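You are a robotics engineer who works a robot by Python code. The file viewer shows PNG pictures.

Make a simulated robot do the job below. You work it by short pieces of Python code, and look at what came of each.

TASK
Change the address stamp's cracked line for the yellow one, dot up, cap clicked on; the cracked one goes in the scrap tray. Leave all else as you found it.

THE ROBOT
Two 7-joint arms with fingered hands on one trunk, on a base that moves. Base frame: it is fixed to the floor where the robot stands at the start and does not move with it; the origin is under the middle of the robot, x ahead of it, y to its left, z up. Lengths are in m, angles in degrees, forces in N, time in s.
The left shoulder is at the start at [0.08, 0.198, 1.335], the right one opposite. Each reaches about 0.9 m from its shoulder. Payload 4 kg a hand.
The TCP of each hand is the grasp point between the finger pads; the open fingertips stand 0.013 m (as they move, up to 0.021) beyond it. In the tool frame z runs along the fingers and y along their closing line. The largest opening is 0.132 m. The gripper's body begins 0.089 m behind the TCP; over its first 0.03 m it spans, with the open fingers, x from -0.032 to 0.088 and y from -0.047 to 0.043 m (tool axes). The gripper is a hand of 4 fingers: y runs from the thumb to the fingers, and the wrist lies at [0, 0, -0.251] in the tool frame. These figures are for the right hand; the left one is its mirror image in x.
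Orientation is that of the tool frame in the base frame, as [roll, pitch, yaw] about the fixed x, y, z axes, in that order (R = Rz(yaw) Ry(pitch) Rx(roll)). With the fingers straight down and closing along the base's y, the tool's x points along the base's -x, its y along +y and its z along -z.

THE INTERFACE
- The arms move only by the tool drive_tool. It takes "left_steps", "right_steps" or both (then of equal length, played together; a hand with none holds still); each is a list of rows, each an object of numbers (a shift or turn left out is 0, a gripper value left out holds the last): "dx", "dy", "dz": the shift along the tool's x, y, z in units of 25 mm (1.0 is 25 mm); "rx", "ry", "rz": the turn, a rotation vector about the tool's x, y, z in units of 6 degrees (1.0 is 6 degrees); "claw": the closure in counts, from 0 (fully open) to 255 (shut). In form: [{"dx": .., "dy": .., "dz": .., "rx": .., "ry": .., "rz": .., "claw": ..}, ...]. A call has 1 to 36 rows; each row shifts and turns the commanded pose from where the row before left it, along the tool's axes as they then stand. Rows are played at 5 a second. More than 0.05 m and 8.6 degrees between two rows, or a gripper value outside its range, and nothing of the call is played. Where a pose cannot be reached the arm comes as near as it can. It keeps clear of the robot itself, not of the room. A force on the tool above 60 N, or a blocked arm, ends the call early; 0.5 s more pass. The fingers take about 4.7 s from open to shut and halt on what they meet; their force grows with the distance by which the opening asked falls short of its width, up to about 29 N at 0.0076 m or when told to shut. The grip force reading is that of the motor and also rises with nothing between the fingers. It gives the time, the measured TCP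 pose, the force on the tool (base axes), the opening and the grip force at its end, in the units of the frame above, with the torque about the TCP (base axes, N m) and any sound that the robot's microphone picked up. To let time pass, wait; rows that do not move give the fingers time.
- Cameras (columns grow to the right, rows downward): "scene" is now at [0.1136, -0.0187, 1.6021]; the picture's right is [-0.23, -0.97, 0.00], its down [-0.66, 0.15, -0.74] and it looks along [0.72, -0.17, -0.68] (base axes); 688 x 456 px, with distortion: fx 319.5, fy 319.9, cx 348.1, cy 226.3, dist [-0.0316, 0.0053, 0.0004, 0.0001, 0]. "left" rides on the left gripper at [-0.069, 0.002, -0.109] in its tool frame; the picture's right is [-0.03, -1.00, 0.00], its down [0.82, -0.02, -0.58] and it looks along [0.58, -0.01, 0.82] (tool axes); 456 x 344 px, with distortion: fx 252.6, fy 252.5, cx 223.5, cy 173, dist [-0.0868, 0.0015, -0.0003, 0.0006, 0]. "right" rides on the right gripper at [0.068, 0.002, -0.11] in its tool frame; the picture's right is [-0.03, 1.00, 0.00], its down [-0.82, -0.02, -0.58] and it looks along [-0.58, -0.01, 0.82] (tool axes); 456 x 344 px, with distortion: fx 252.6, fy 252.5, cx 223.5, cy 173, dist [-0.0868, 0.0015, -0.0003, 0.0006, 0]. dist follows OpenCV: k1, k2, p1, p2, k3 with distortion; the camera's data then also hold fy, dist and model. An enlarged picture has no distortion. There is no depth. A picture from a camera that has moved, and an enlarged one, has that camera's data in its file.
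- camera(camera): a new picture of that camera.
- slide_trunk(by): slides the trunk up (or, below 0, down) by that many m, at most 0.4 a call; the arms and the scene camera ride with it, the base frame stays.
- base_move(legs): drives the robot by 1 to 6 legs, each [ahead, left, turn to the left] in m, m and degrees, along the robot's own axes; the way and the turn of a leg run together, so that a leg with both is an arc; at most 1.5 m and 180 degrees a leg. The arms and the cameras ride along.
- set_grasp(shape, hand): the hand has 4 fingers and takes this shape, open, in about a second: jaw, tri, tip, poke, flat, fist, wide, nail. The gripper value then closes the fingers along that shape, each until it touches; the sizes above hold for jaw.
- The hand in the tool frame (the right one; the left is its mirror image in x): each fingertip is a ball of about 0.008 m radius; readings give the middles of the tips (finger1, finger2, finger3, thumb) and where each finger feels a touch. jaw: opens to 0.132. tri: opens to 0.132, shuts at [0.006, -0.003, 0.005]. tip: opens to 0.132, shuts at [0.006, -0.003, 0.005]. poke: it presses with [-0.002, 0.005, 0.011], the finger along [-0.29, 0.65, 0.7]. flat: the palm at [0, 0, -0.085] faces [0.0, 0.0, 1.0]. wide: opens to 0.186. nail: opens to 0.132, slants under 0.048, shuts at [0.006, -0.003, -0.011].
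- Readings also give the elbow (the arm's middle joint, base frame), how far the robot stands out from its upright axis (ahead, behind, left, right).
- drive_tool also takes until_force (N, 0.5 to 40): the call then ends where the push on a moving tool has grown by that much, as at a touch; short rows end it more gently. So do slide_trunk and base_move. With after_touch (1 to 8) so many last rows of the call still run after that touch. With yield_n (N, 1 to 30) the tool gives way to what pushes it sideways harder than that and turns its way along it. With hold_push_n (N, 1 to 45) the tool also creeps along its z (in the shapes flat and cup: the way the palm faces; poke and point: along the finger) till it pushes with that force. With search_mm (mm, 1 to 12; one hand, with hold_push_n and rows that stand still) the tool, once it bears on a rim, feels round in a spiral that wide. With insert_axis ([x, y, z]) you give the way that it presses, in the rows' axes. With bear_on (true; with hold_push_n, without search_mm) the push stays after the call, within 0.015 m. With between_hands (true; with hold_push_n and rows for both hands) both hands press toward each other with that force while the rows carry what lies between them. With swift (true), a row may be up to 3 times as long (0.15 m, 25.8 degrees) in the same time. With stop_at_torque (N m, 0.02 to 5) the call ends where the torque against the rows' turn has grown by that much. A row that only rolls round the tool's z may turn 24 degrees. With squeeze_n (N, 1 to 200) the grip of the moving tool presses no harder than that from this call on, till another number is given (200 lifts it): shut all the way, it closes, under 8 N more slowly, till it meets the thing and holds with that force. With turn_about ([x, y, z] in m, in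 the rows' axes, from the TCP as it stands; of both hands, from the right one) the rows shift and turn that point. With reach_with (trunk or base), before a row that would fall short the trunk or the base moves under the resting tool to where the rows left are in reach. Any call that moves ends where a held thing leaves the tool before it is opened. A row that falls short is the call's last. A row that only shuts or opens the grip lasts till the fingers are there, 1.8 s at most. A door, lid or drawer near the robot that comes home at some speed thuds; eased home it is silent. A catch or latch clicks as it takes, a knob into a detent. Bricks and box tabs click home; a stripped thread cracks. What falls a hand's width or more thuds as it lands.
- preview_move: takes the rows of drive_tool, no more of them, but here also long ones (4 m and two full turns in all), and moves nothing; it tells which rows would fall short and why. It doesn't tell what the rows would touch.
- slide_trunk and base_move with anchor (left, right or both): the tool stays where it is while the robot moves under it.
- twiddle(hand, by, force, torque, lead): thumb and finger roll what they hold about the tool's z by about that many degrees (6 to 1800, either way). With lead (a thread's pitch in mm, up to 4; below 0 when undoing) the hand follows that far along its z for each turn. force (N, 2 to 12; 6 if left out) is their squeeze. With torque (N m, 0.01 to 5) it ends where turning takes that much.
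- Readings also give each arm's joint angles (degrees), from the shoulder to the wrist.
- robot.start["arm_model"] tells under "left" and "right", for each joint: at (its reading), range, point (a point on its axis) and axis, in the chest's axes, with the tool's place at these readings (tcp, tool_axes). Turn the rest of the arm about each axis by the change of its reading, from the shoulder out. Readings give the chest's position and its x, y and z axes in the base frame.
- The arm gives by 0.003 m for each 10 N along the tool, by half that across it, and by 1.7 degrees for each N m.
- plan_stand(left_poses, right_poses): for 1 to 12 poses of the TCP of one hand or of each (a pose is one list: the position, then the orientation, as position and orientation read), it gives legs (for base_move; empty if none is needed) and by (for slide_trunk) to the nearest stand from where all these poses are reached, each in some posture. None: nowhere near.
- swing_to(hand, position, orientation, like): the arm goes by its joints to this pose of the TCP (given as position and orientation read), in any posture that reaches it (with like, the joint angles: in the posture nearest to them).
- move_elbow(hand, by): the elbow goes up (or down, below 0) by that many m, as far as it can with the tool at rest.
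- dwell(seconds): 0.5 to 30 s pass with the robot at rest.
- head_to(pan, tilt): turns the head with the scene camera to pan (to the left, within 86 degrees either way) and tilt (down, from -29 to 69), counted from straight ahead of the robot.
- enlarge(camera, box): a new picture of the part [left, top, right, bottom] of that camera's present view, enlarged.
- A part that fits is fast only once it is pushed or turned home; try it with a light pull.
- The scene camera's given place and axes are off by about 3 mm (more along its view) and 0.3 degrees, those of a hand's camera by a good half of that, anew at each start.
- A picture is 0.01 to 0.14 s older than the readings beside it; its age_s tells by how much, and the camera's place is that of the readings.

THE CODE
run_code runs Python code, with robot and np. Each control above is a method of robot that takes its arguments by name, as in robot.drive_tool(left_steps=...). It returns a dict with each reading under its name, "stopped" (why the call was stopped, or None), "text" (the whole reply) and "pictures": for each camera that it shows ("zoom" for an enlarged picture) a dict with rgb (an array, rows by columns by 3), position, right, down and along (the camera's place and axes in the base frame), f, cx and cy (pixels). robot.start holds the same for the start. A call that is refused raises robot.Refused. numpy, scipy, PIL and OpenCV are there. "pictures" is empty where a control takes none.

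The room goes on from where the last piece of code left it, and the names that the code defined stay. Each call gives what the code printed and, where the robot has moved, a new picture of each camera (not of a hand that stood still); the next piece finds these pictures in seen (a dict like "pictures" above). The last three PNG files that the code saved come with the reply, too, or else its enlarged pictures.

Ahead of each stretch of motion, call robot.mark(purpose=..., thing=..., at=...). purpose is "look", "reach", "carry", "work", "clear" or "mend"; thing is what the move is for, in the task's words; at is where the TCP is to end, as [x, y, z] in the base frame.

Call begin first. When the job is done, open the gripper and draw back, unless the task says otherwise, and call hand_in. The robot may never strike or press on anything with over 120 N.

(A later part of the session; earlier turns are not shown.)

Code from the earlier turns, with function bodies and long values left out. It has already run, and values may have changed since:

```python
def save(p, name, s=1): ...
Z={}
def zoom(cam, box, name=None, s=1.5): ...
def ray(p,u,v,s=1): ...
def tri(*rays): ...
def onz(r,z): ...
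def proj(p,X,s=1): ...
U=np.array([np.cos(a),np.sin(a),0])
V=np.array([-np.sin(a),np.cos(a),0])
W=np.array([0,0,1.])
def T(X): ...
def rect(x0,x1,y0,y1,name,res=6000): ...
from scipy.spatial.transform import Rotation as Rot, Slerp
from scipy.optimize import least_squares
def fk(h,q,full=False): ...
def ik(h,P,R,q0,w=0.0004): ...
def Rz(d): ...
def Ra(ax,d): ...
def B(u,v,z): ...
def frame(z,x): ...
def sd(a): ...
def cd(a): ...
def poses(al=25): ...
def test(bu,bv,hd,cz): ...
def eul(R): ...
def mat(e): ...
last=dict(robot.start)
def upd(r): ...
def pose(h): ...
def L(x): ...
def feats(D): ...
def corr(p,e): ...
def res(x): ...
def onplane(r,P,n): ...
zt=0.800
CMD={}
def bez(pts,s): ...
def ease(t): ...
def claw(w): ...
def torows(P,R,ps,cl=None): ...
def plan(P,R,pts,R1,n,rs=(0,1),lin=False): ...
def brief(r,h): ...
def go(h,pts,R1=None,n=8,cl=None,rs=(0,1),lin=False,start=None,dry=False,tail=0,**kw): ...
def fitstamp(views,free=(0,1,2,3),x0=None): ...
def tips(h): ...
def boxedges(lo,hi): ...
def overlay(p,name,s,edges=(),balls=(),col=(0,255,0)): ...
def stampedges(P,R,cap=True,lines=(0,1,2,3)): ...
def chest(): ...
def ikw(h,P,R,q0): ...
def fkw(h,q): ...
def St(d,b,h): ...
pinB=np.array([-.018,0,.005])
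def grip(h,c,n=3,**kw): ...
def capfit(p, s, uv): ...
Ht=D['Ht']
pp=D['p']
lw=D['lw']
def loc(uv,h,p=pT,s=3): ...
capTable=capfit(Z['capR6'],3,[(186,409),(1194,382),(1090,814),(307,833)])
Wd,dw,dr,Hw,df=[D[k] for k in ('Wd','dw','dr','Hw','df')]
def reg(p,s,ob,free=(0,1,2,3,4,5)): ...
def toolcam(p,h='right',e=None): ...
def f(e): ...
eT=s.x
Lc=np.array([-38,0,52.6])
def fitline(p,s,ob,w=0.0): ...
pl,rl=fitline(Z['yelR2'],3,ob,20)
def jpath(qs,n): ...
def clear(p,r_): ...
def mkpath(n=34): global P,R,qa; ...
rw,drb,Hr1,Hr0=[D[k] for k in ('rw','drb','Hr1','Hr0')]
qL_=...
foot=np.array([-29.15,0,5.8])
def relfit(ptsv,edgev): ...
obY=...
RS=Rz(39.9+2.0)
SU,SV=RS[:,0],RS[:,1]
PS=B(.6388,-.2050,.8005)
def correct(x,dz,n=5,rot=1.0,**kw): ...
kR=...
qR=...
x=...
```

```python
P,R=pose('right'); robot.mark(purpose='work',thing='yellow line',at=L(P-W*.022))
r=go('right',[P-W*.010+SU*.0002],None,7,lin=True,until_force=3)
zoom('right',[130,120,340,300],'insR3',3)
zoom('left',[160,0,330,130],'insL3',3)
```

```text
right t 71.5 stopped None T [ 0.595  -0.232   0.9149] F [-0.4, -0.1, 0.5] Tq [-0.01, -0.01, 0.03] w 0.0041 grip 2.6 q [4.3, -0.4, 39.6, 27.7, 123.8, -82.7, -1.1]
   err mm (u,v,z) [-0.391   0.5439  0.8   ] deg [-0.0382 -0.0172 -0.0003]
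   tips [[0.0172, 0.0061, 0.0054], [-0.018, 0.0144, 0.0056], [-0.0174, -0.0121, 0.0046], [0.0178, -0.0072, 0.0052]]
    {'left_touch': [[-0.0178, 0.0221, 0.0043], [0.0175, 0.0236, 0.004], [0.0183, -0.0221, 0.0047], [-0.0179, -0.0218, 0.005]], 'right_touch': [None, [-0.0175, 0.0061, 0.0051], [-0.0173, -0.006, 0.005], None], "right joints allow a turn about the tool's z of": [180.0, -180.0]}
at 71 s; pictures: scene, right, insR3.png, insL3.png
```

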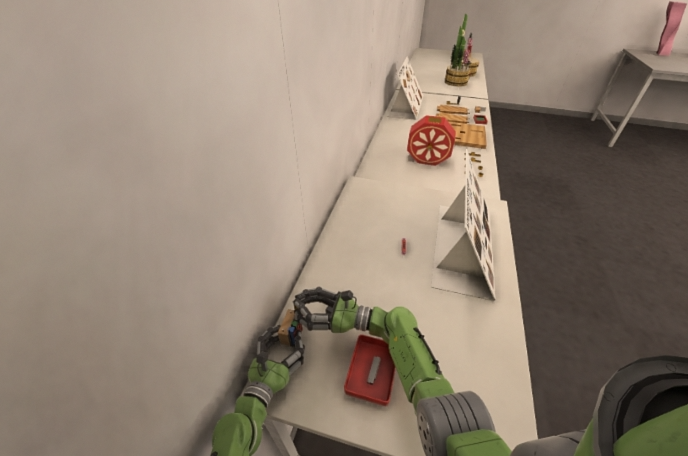

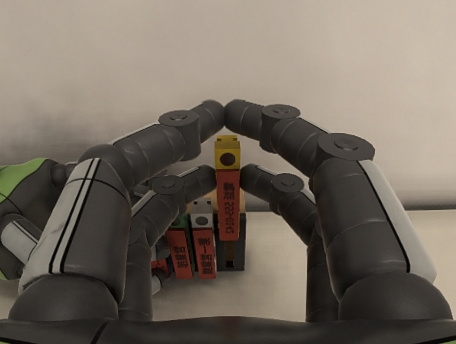

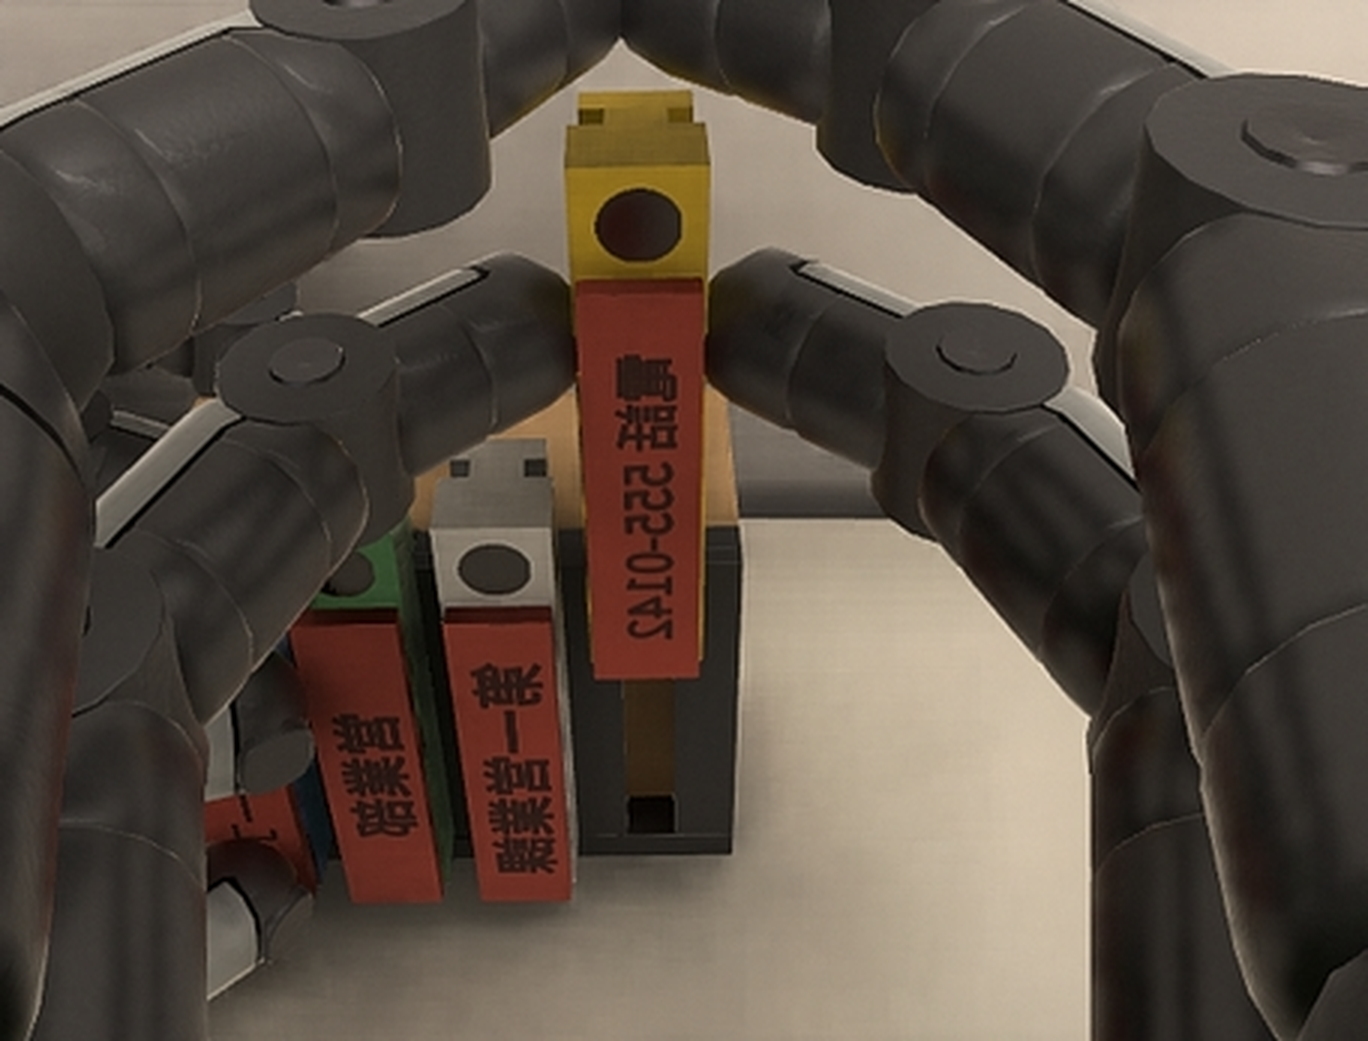

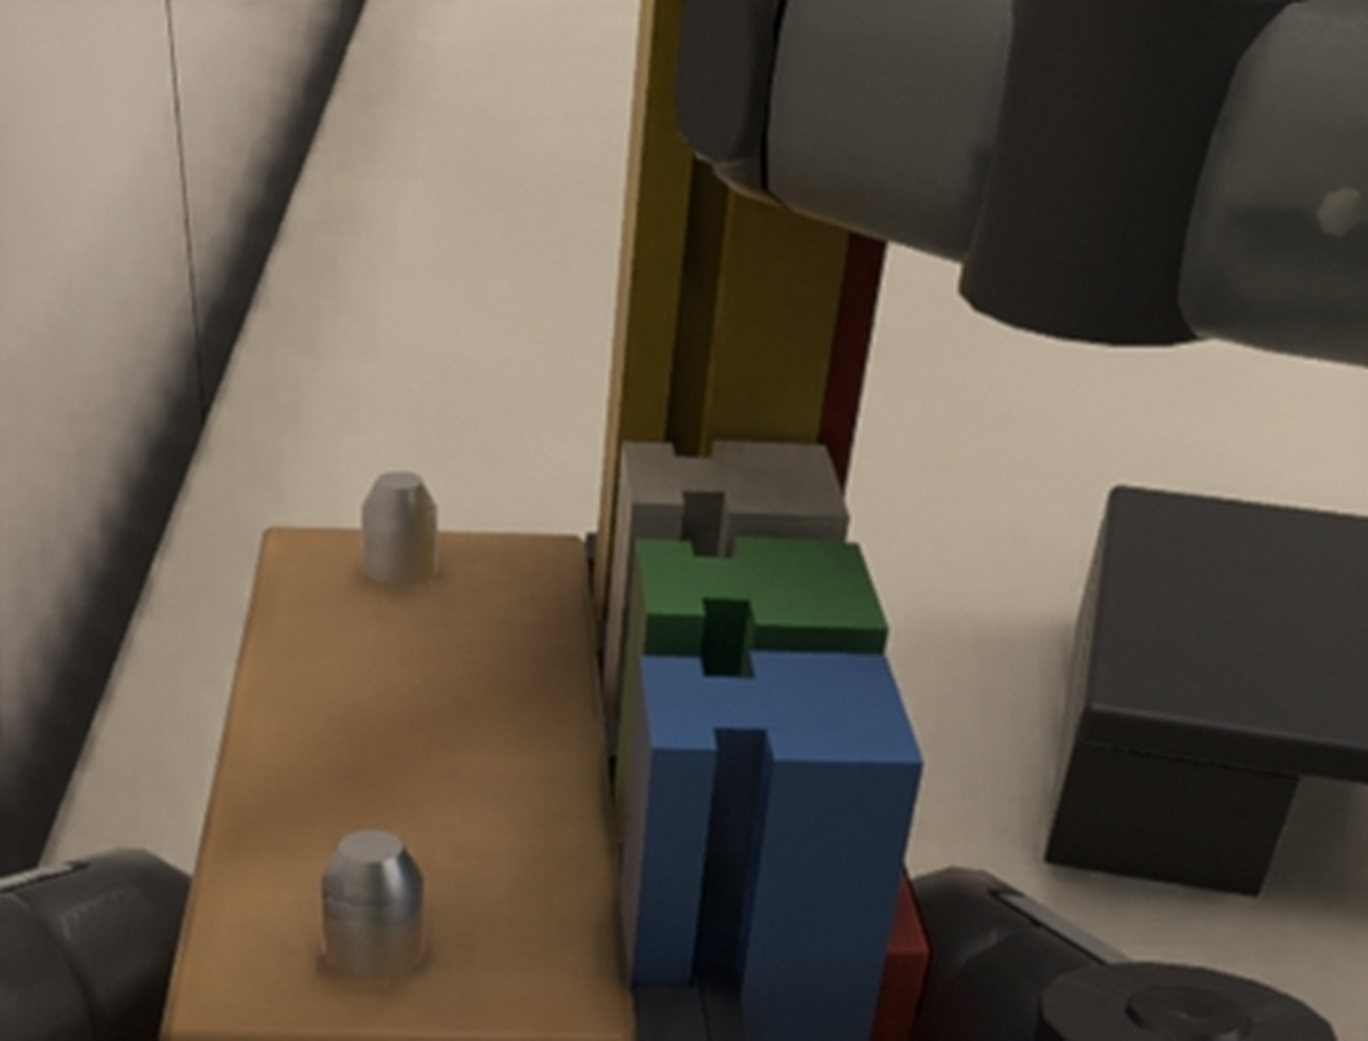

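```python
P,R=pose('right')
r=go('right',[P-W*.013+SU*.0002],None,5,until_force=3)
if r['stopped'] is None:
    r=grip('right',claw(.02),n=2)
zoom('right',[130,120,340,300],'insR4',3)
zoom('left',[160,0,330,130],'insL4',3)
```

```text
right t 72.9 stopped None T [ 0.5953 -0.2295  0.9013] F [-0.1, -1.0, 0.8] Tq [-0.01, 0.01, 0.03] w 0.0042 grip 3.3 q [4.2, 2.0, 36.3, 26.1, 124.9, -83.1, -3.5]
   err mm (u,v,z) [ 0.0731  2.5021 -0.6   ] deg [-0.0181 -0.0073 -0.2001]
   tips [[0.0172, 0.0061, 0.0054], [-0.018, 0.0144, 0.0056], [-0.0174, -0.0121, 0.0046], [0.0178, -0.0072, 0.0052]]
    {'left_touch': [[-0.0174, 0.0228, 0.0045], [0.0169, 0.0225, 0.0038], [0.0184, -0.0219, 0.0037], [-0.0185, -0.022, 0.0059]], 'right_touch': [None, [-0.0187, 0.0065, 0.0053], [-0.0177, -0.0057, 0.0056], None], "right joints allow a turn about the tool's z of": [180.0, -170.0]}
right t 74.0 stopped None T [ 0.5953 -0.2293  0.9012] F [-0.7, 0.1, -0.2] Tq [0.03, 0.0, 0.0] w 0.0193 grip 0.1 q [4.2, 2.0, 36.4, 26.1, 124.8, -83.1, -3.5]
   err mm (u,v,z) [ 0.0606  2.643  -0.7   ] deg [ 0.0103  0.0044 -0.1999]
   tips [[0.018, 0.0178, 0.005], [-0.0181, 0.0181, 0.0065], [-0.0176, -0.0178, 0.0056], [0.0176, -0.0181, 0.0052]]
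    {'left_mean force': [0.04, -0.22, -0.16], 'left_touch': [[-0.0183, 0.0224, 0.0038], [0.0176, 0.0223, 0.0037], [0.0181, -0.0222, 0.004], [-0.0184, -0.0218, 0.005]], 'right_mean force': [-0.12, -0.35, -0.29], "right joints allow a turn about the tool's z of": [180.0, -170.0]}
at 74 s; pictures: scene, right, insR4.png, insL4.png
```

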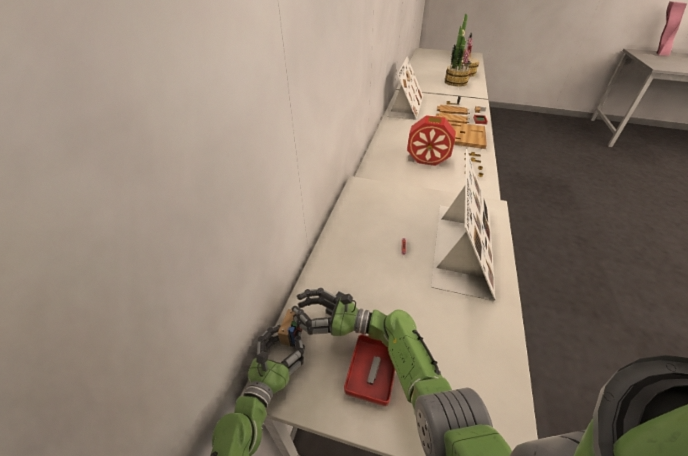

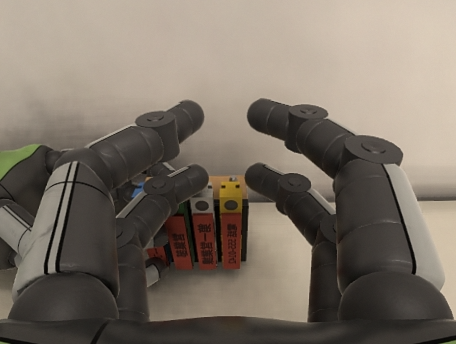

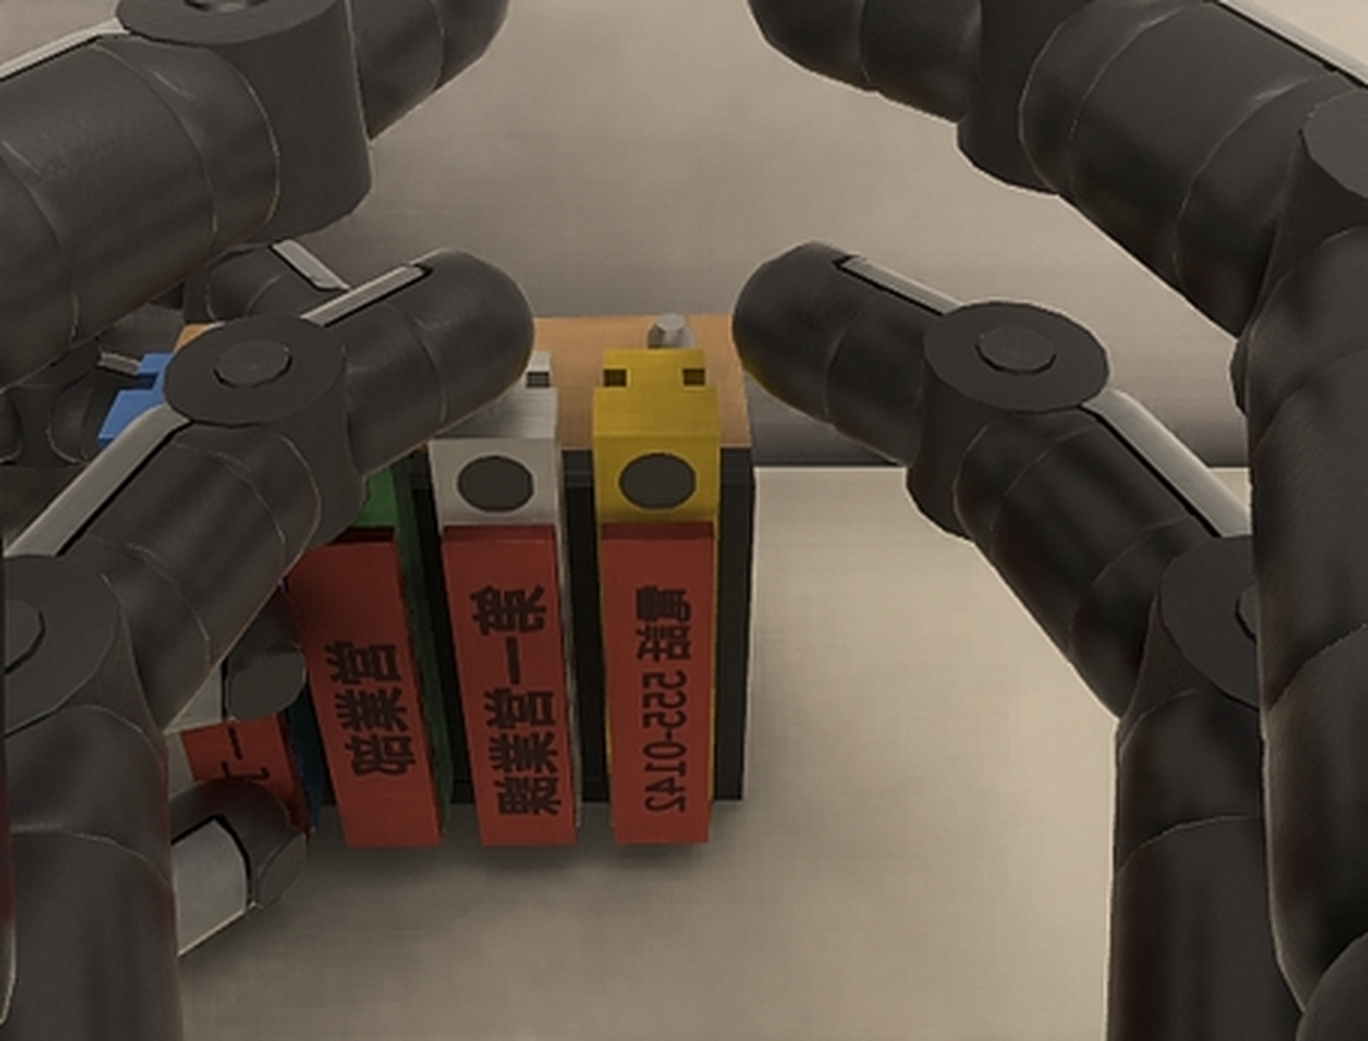

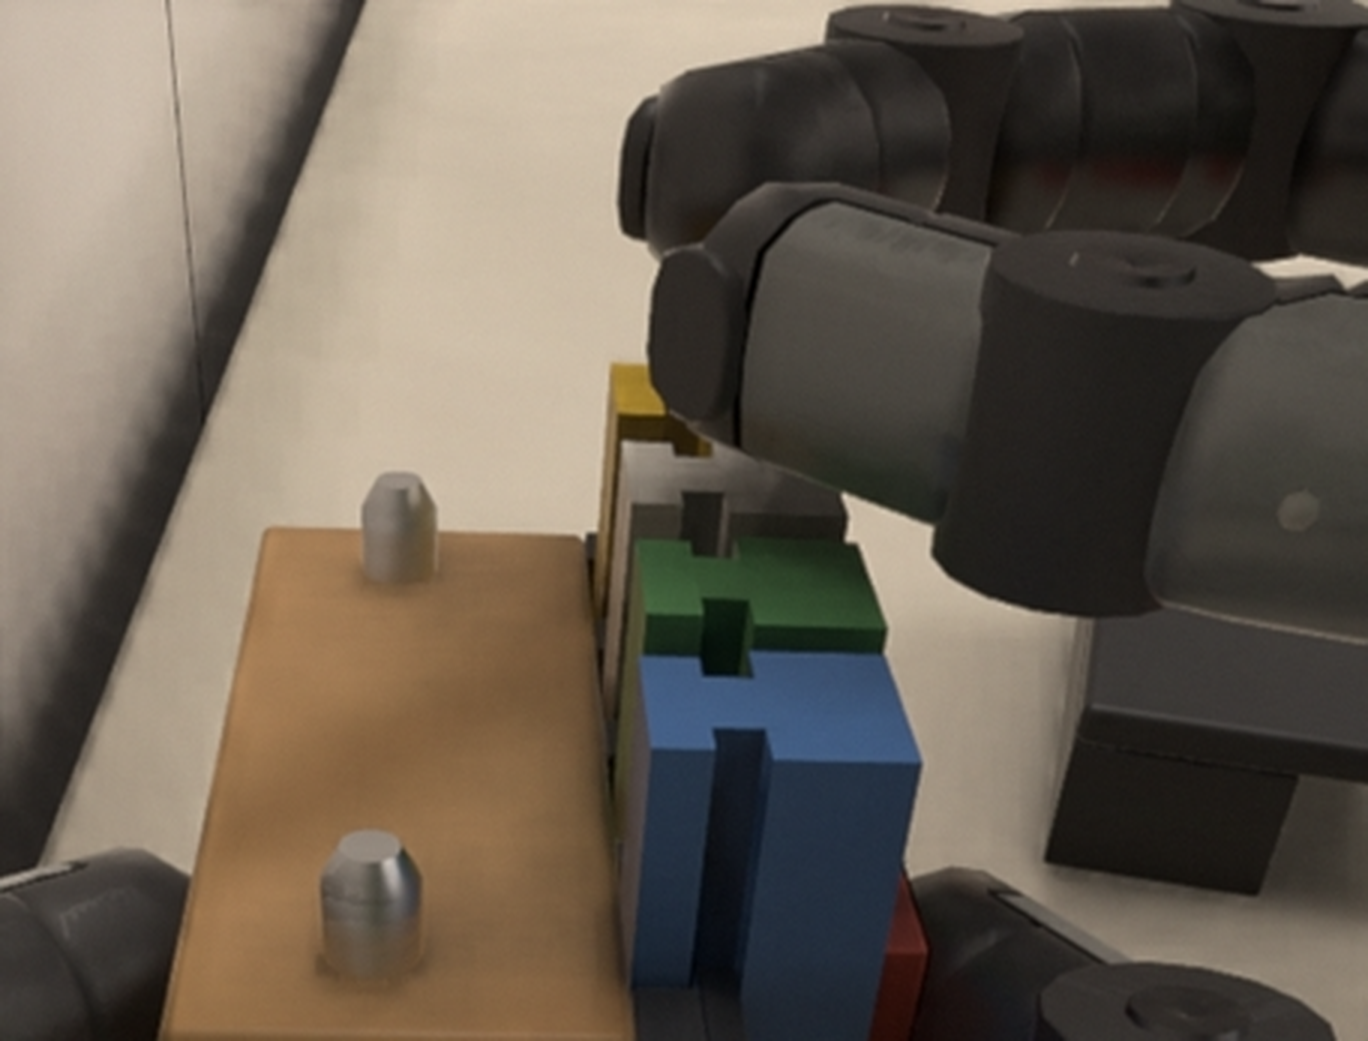

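```python
Pc,Rc_=capTable; Rc_=Rz(39.9-14.2); Pc=np.array([Pc[0],Pc[1],zt])
CU=Rc_[:,0]
Rg=frame(CU*sd(45)-W*cd(45),W); Pg=Pc+Rc_@np.array([-.0118,0,.0115])-Rg@pinB
P,R=pose('right')
pts=[P+W*.025-U*.01,P+W*.03-U*.04-V*.04,Pg+W*.075,Pg+W*.035]
ps=go('right',pts,Rg,12,dry=True,rs=(.08,1))
for p,r_ in ps: print(1000*RS.T@(p+r_@np.array([-.018,.04,.005])-PS),T(p-r_[:,2]*.251))
qg,e=ikw('right',Pg,Rg,last['right_joint angles']);print(qg,e)
Rk=frame(SU*sd(45)-W*cd(45),W);print(ikw('right',St(11.8,0,69)-Rk@pinB,Rk,qg))
print([T(Pg+W*.035+Rg@np.array([x_,.082,.005])) for x_ in (-.026,.026)])
```

```text
every row is in reach
right fingertips at the last pose, as now bent (base frame): [[0.986, -0.158, 0.871], [0.964, -0.169, 0.845], [0.949, -0.137, 0.845], [0.971, -0.126, 0.871]]
[-39.9357 -62.7857  84.4834] [ 0.3436 -0.2382  0.8999]
[-43.3343 -63.8612  89.0861] [ 0.3408 -0.2377  0.9096]
[-50.2317 -67.8349  94.3948] [ 0.3361 -0.2377  0.9284]
[-60.5242 -76.3031  98.4224] [ 0.3304 -0.2404  0.952 ]
[-73.2711 -89.5926  99.4149] [ 0.3257 -0.247   0.9767]
[ -86.8434 -106.3508   96.3119] [ 0.324  -0.2569  0.999 ]
[ -99.431  -123.8399   89.0743] [ 0.3266 -0.2679  1.0167]
[-109.6116 -138.8825   78.7333] [ 0.3337 -0.2775  1.0288]
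[-116.7258 -149.1309   67.132 ] [ 0.3441 -0.2835  1.0359]
[-120.9286 -154.0969   56.4693] [ 0.3552 -0.2856  1.0391]
[-122.926  -155.3204   48.8483] [ 0.364  -0.2851  1.0401]
[-123.4888 -155.2907   46.    ] [ 0.3675 -0.2844  1.0402]
[  3.9508   0.6386  53.7457  23.6735  59.7799 -63.7229  38.1052] 0.000878218637410774
(array([-11.1063,  -9.1474,  67.2329,  28.7563,  59.4975, -72.7281,  46.8328]), np.float64(0.0001956600145023915))
[array([ 0.505 , -0.4038,  0.8408]), array([ 0.5407, -0.4129,  0.8776])]
at 74 s; pictures: scene
```

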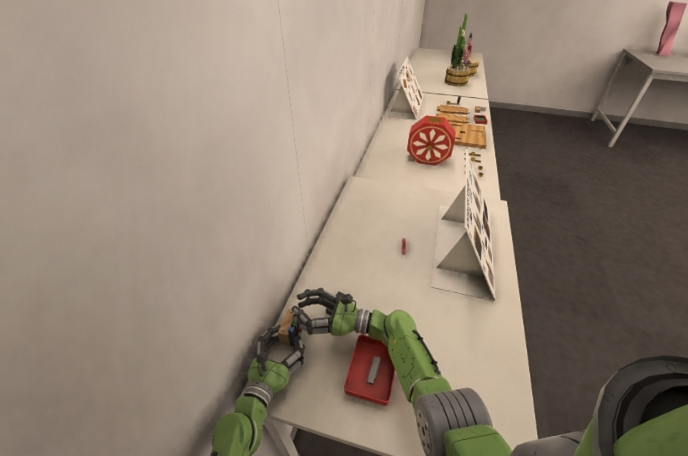

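```python
robot.mark(purpose='reach',thing='cap',at=L(Pg))
r=go('right',pts,Rg,13,rs=(.08,1),cl=[None]+[claw(.10)]*12)
r=upd(robot.set_grasp(shape='jaw',hand='right')); brief(r,'right')
zoom('right',[120,120,340,290],'cap2R0',3)
zoom('left',[160,0,330,130],'seatL',3)
```

```text
right t 77.1 stopped None T [ 0.5396 -0.3296  0.8622] F [0.3, 0.2, -1.0] Tq [0.01, -0.02, 0.0] w 0.0988 grip 0.0 q [4.1, -2.9, 63.1, 21.5, 59.6, -67.6, 42.3]
   err mm (u,v,z) [ 0.1026 -1.6031 -0.5635] deg [ 0.4795 -0.1227  0.195 ]
   tips [[0.0176, 0.058, 0.0054], [-0.0177, 0.0572, 0.0052], [-0.018, -0.0581, 0.0053], [0.0188, -0.0586, 0.005]]
    {'left_touch': [[-0.0183, 0.0228, 0.0037], [0.0187, 0.0226, 0.0039], [0.018, -0.0213, 0.0043], [-0.019, -0.022, 0.0049]], "right joints allow a turn about the tool's z of": [130.0, -230.0]}
right t 78.0 stopped None T [ 0.5398 -0.3296  0.8624] F [0.2, -0.5, -0.2] Tq [0.01, -0.03, -0.05] w 0.128 grip 0.0 q [4.1, -2.9, 63.2, 21.5, 59.6, -67.6, 42.3]
   err mm (u,v,z) [ 0.3201 -1.6547 -0.3635] deg [ 0.411  -0.1052  0.1243]
   tips [[0.0177, 0.074, 0.004], [-0.018, 0.0741, 0.0052], [-0.0178, -0.074, 0.0046], [0.0195, -0.0743, 0.0054]]
    {'left_touch': [[-0.0182, 0.0231, 0.0035], [0.0174, 0.0224, 0.0032], [0.0179, -0.0223, 0.0046], [-0.0181, -0.0219, 0.0056]]}
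at 78 s; pictures: scene, right, cap2R0.png, seatL.png
```

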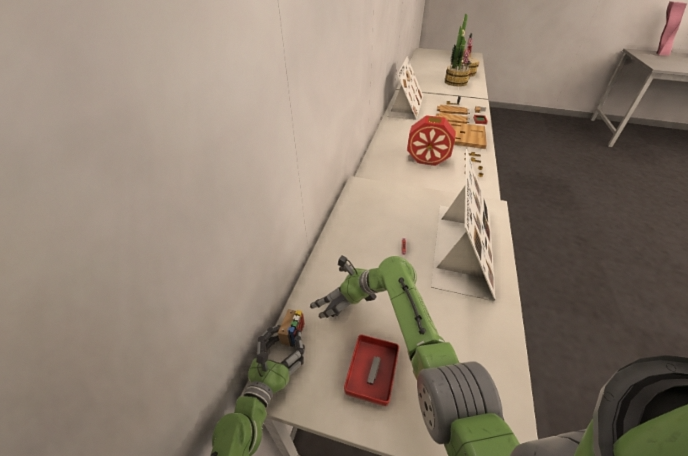

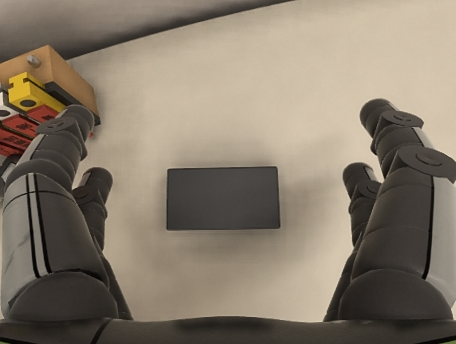

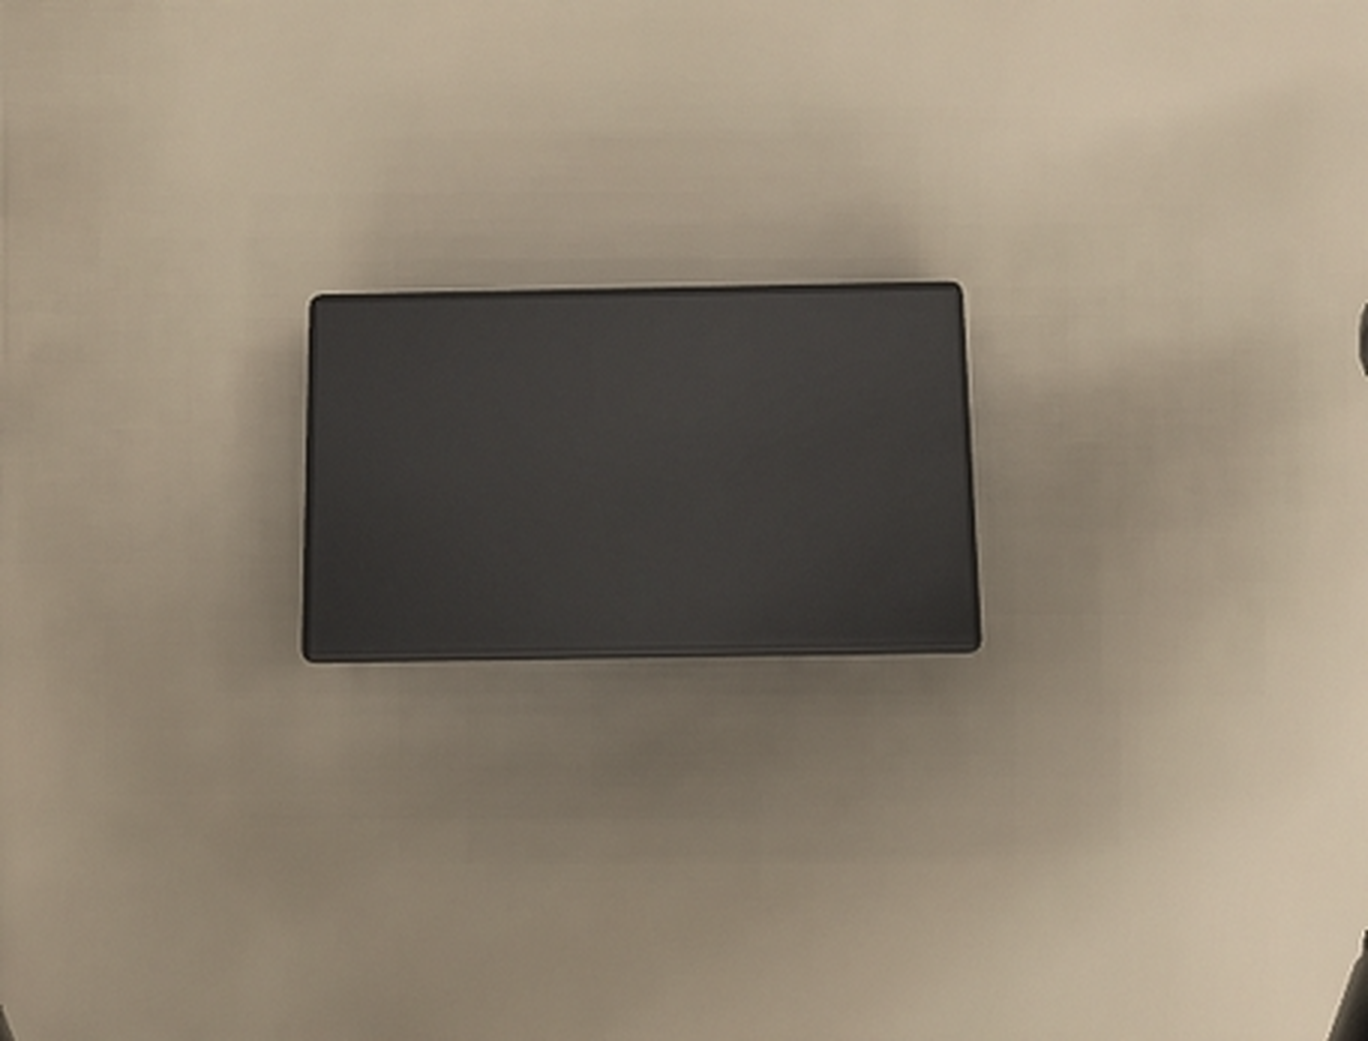

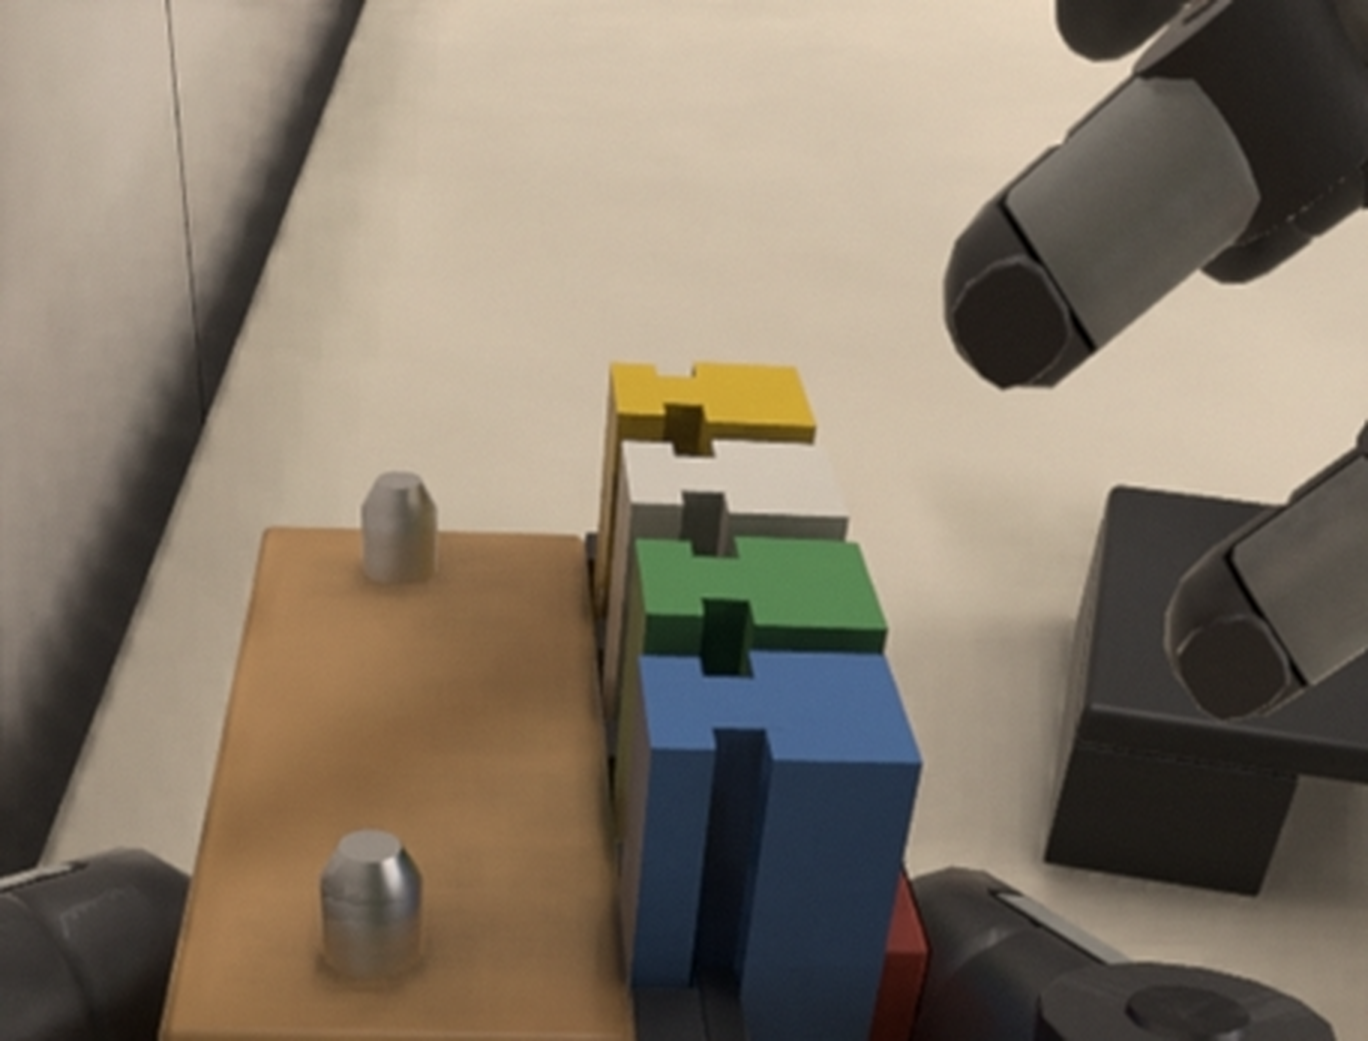

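```python
CX=np.array([[0,36.5,20.5],[0,-36.5,20.5],[-40.2,-36.5,20.5],[-40.2,36.5,20.5]])/1000
def capfit2(p,s,uv,P0,yaw0):
    q=corr(p,eT)
    s_=least_squares(lambda x:(proj(q,P0+x[:3]/1000+CX@Rz(yaw0+x[3]).T,s)-np.array(uv)).ravel(),np.zeros(4))
    Pc,Rc_=P0+s_.x[:3]/1000,Rz(yaw0+s_.x[3]); P,R=pose('right')
    print(s_.x,T(Pc),'pinch in cap',1000*Rc_.T@(P+R@pinB-Pc),'rms',np.sqrt(np.mean(s_.fun**2)).round(1)); return Pc,Rc_
Pc,Rc_=capfit2(Z['cap2R0'],3,[(310,295),(962,282),(982,653),(303,662)],Pc,39.9-14.2)
Pc[2]=zt; Rg=frame(Rc_[:,0]*sd(45)-W*cd(45),W); Pg=Pc+Rc_@np.array([-.012,0,.0115])-Rg@pinB
r=go('right',[Pg+W*.02,Pg],Rg,8,cl=claw(.083),until_force=2)
zoom('right',[120,120,340,290],'cap2R1',3)
zoom('left',[250,20,400,130],'cap2L1',3)
```

```text
[-0.1622  2.2455 -0.6577  0.115 ] [ 0.5434 -0.3268  0.7993] pinch in cap [-11.9182  -3.4949  46.7944] rms 0.6
right t 80.1 stopped None T [ 0.5424 -0.326   0.8292] F [0.4, -0.1, -0.2] Tq [0.02, 0.03, -0.01] w 0.0817 grip 0.1 q [3.7, -0.2, 56.6, 20.8, 60.2, -62.8, 37.0]
   err mm (u,v,z) [1.715  0.1071 1.4365] deg [ 0.0882 -0.2284  0.1267]
   tips [[0.0176, 0.0492, 0.0047], [-0.0188, 0.0502, 0.0066], [-0.0184, -0.0486, 0.0065], [0.0187, -0.0499, 0.0055]]
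    {'left_touch': [[-0.0181, 0.0231, 0.004], [0.0182, 0.0229, 0.0044], [0.0172, -0.0219, 0.0043], [-0.0177, -0.0213, 0.005]], "right joints allow a turn about the tool's z of": [140.0, -220.0]}
at 80 s; pictures: scene, right, cap2R1.png, cap2L1.png
```

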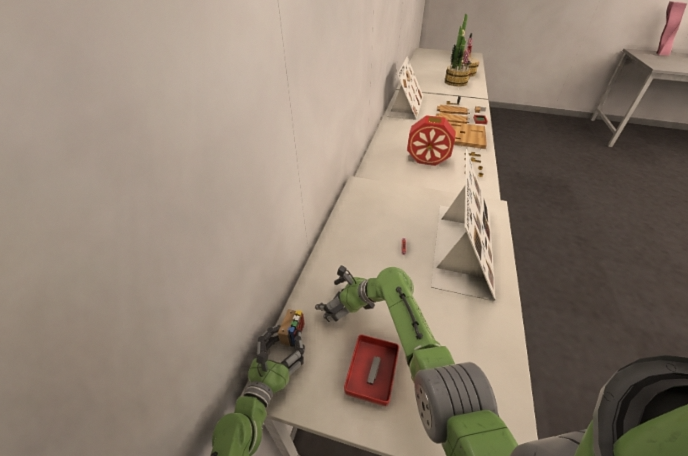

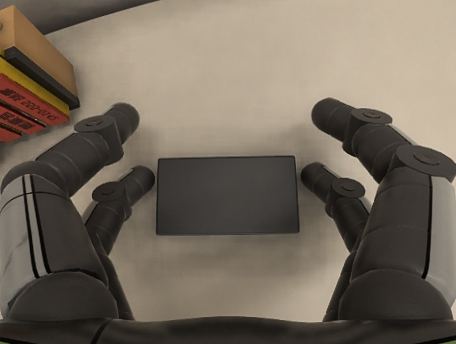

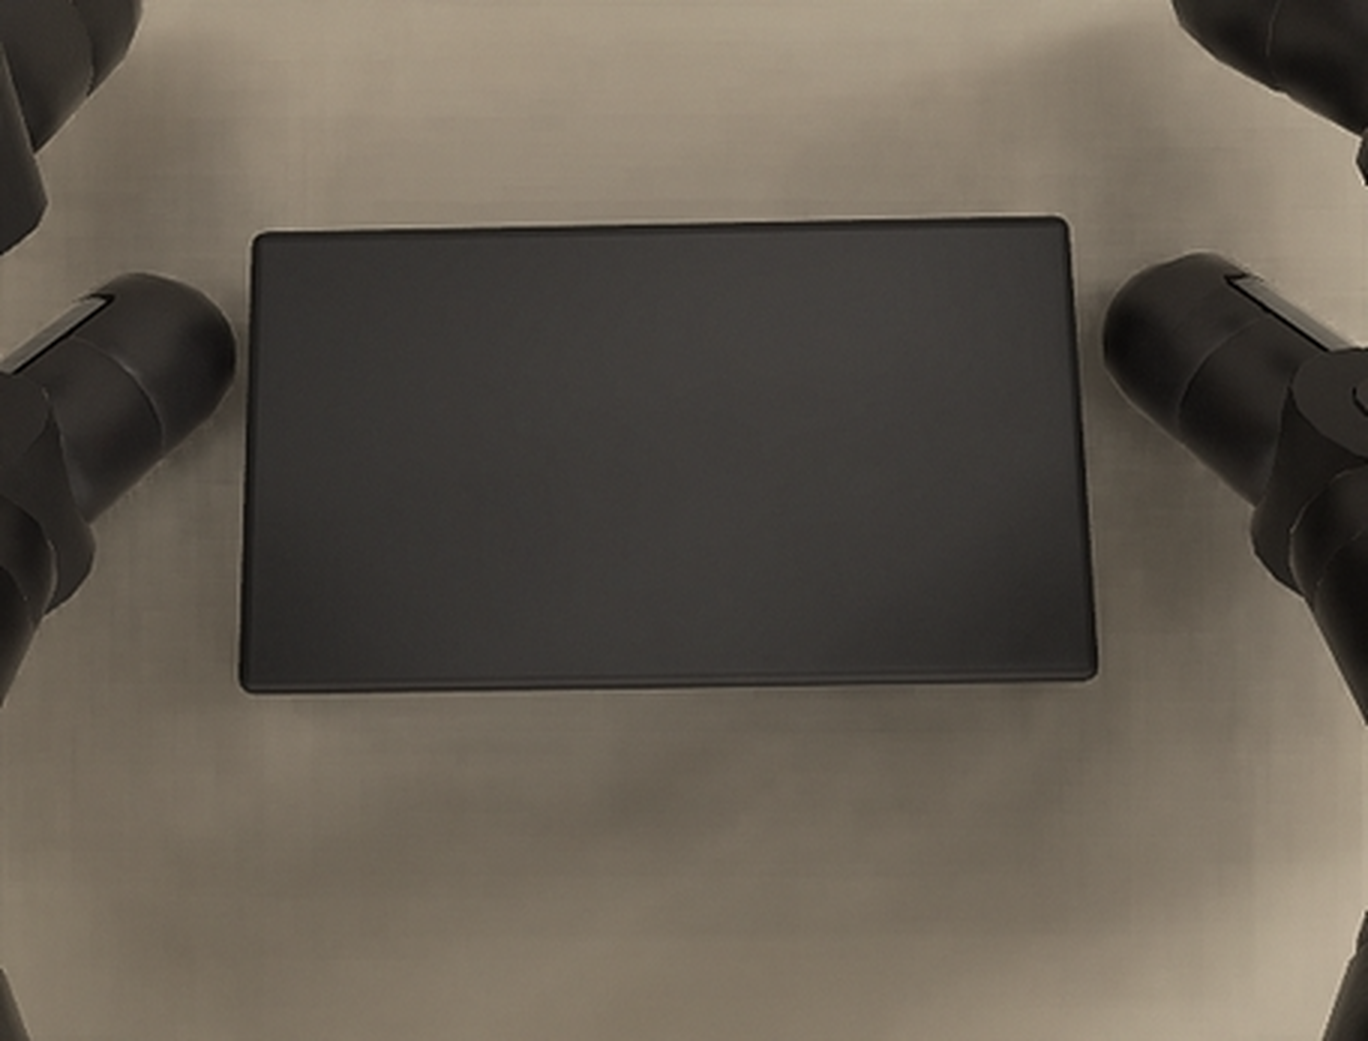

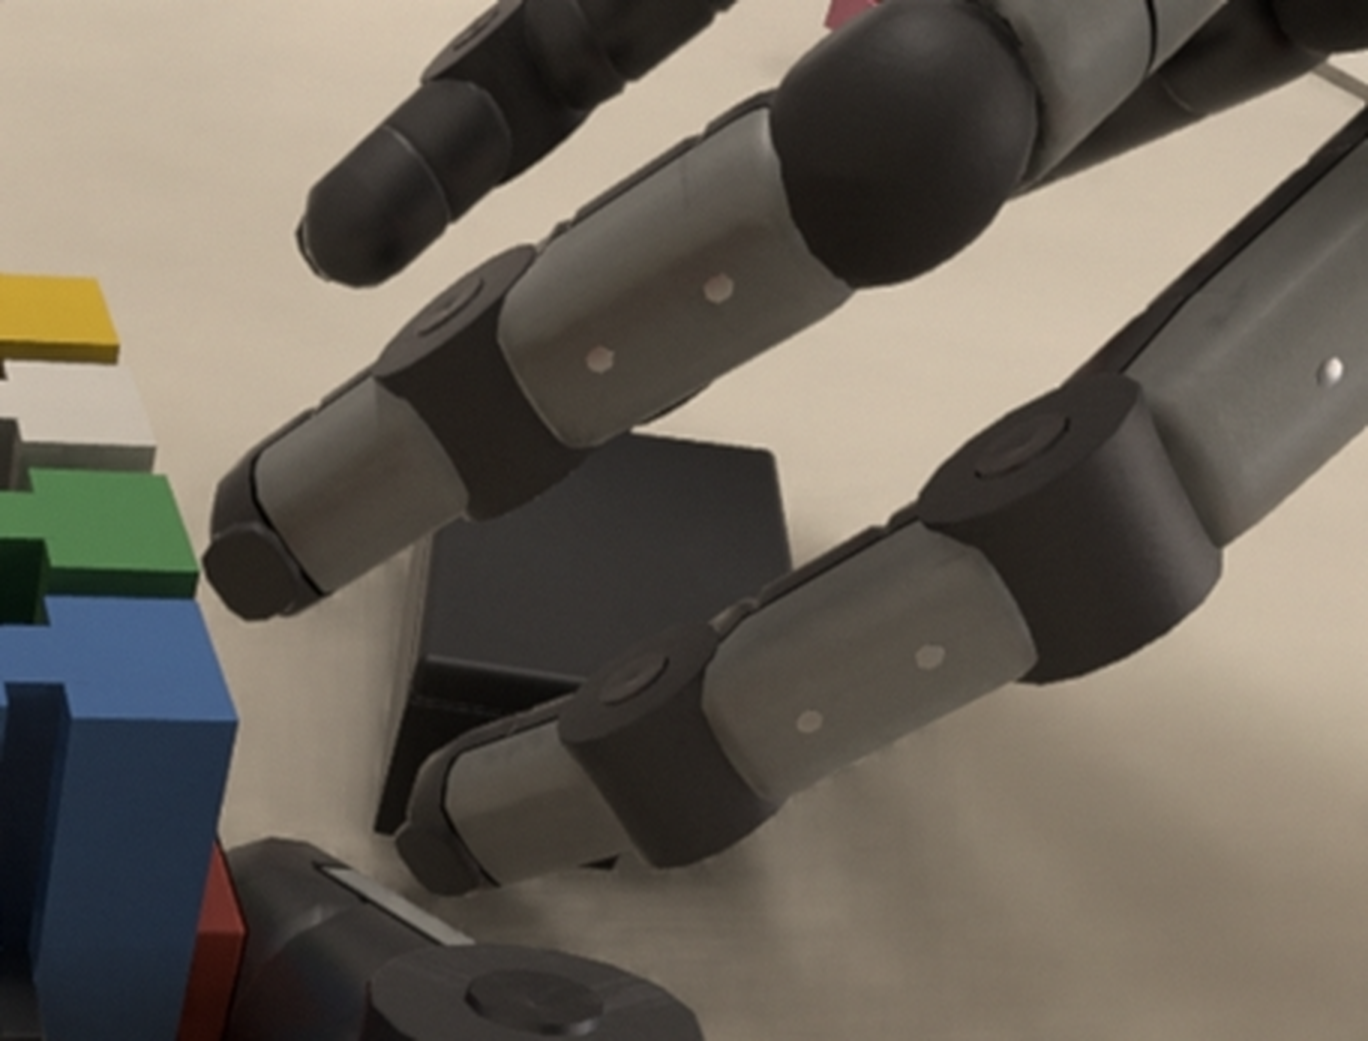

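```python
Pc,Rc_=capfit2(Z['cap2R1'],3,[(252,233),(1068,215),(1099,680),(239,693)],Pc,39.9-14.2)
P,R=pose('right'); off=Rc_.T@(P+R@pinB-Pc); tgt=P+Rc_@np.array([-.0122-off[0],-off[1],-.0005])
ps=plan(P,R,[tgt],R,2); ps+=[ps[-1]]*3
r=upd(robot.drive_tool(right_steps=torows(P,R,ps,[claw(.077),None,255,None,None]),squeeze_n=28)); CMD['right']=ps[-1]; brief(r,'right')
zoom('right',[120,120,340,290],'cap2R2',3)
```

```text
[ 0.1439  0.4704 -1.5217  0.0976] [ 0.5438 -0.3265  0.7985] pinch in cap [-10.6402   0.1771  14.4262] rms 0.4
right t 86.3 stopped None T [ 0.5405 -0.3267  0.8286] F [-0.3, -0.9, 0.0] Tq [-0.02, 0.03, 0.01] w 0.0235 grip 3.5 q [3.9, -0.6, 57.0, 21.0, 60.2, -63.0, 37.0]
   err mm (u,v,z) [-0.3017 -0.871  -0.1   ] deg [-0.0683  0.0172 -0.071 ]
   tips [[0.0176, 0.007, 0.0049], [-0.018, 0.0431, 0.006], [-0.0189, -0.0431, 0.0052], [0.0177, -0.0058, 0.0035]]
    {'left_mean force': [-0.15, 0.08, -0.28], 'left_touch': [[-0.0177, 0.0233, 0.0038], [0.0181, 0.0229, 0.0032], [0.0172, -0.0219, 0.004], [-0.0188, -0.0223, 0.0053]], 'right_mean force': [-0.47, -0.2, -0.02], 'right_touch': [None, [-0.0177, 0.0357, 0.0062], [-0.0179, -0.0371, 0.0062], None], "right joints allow a turn about the tool's z of": [140.0, -220.0]}
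at 88 s; pictures: scene, right, cap2R2.png
```

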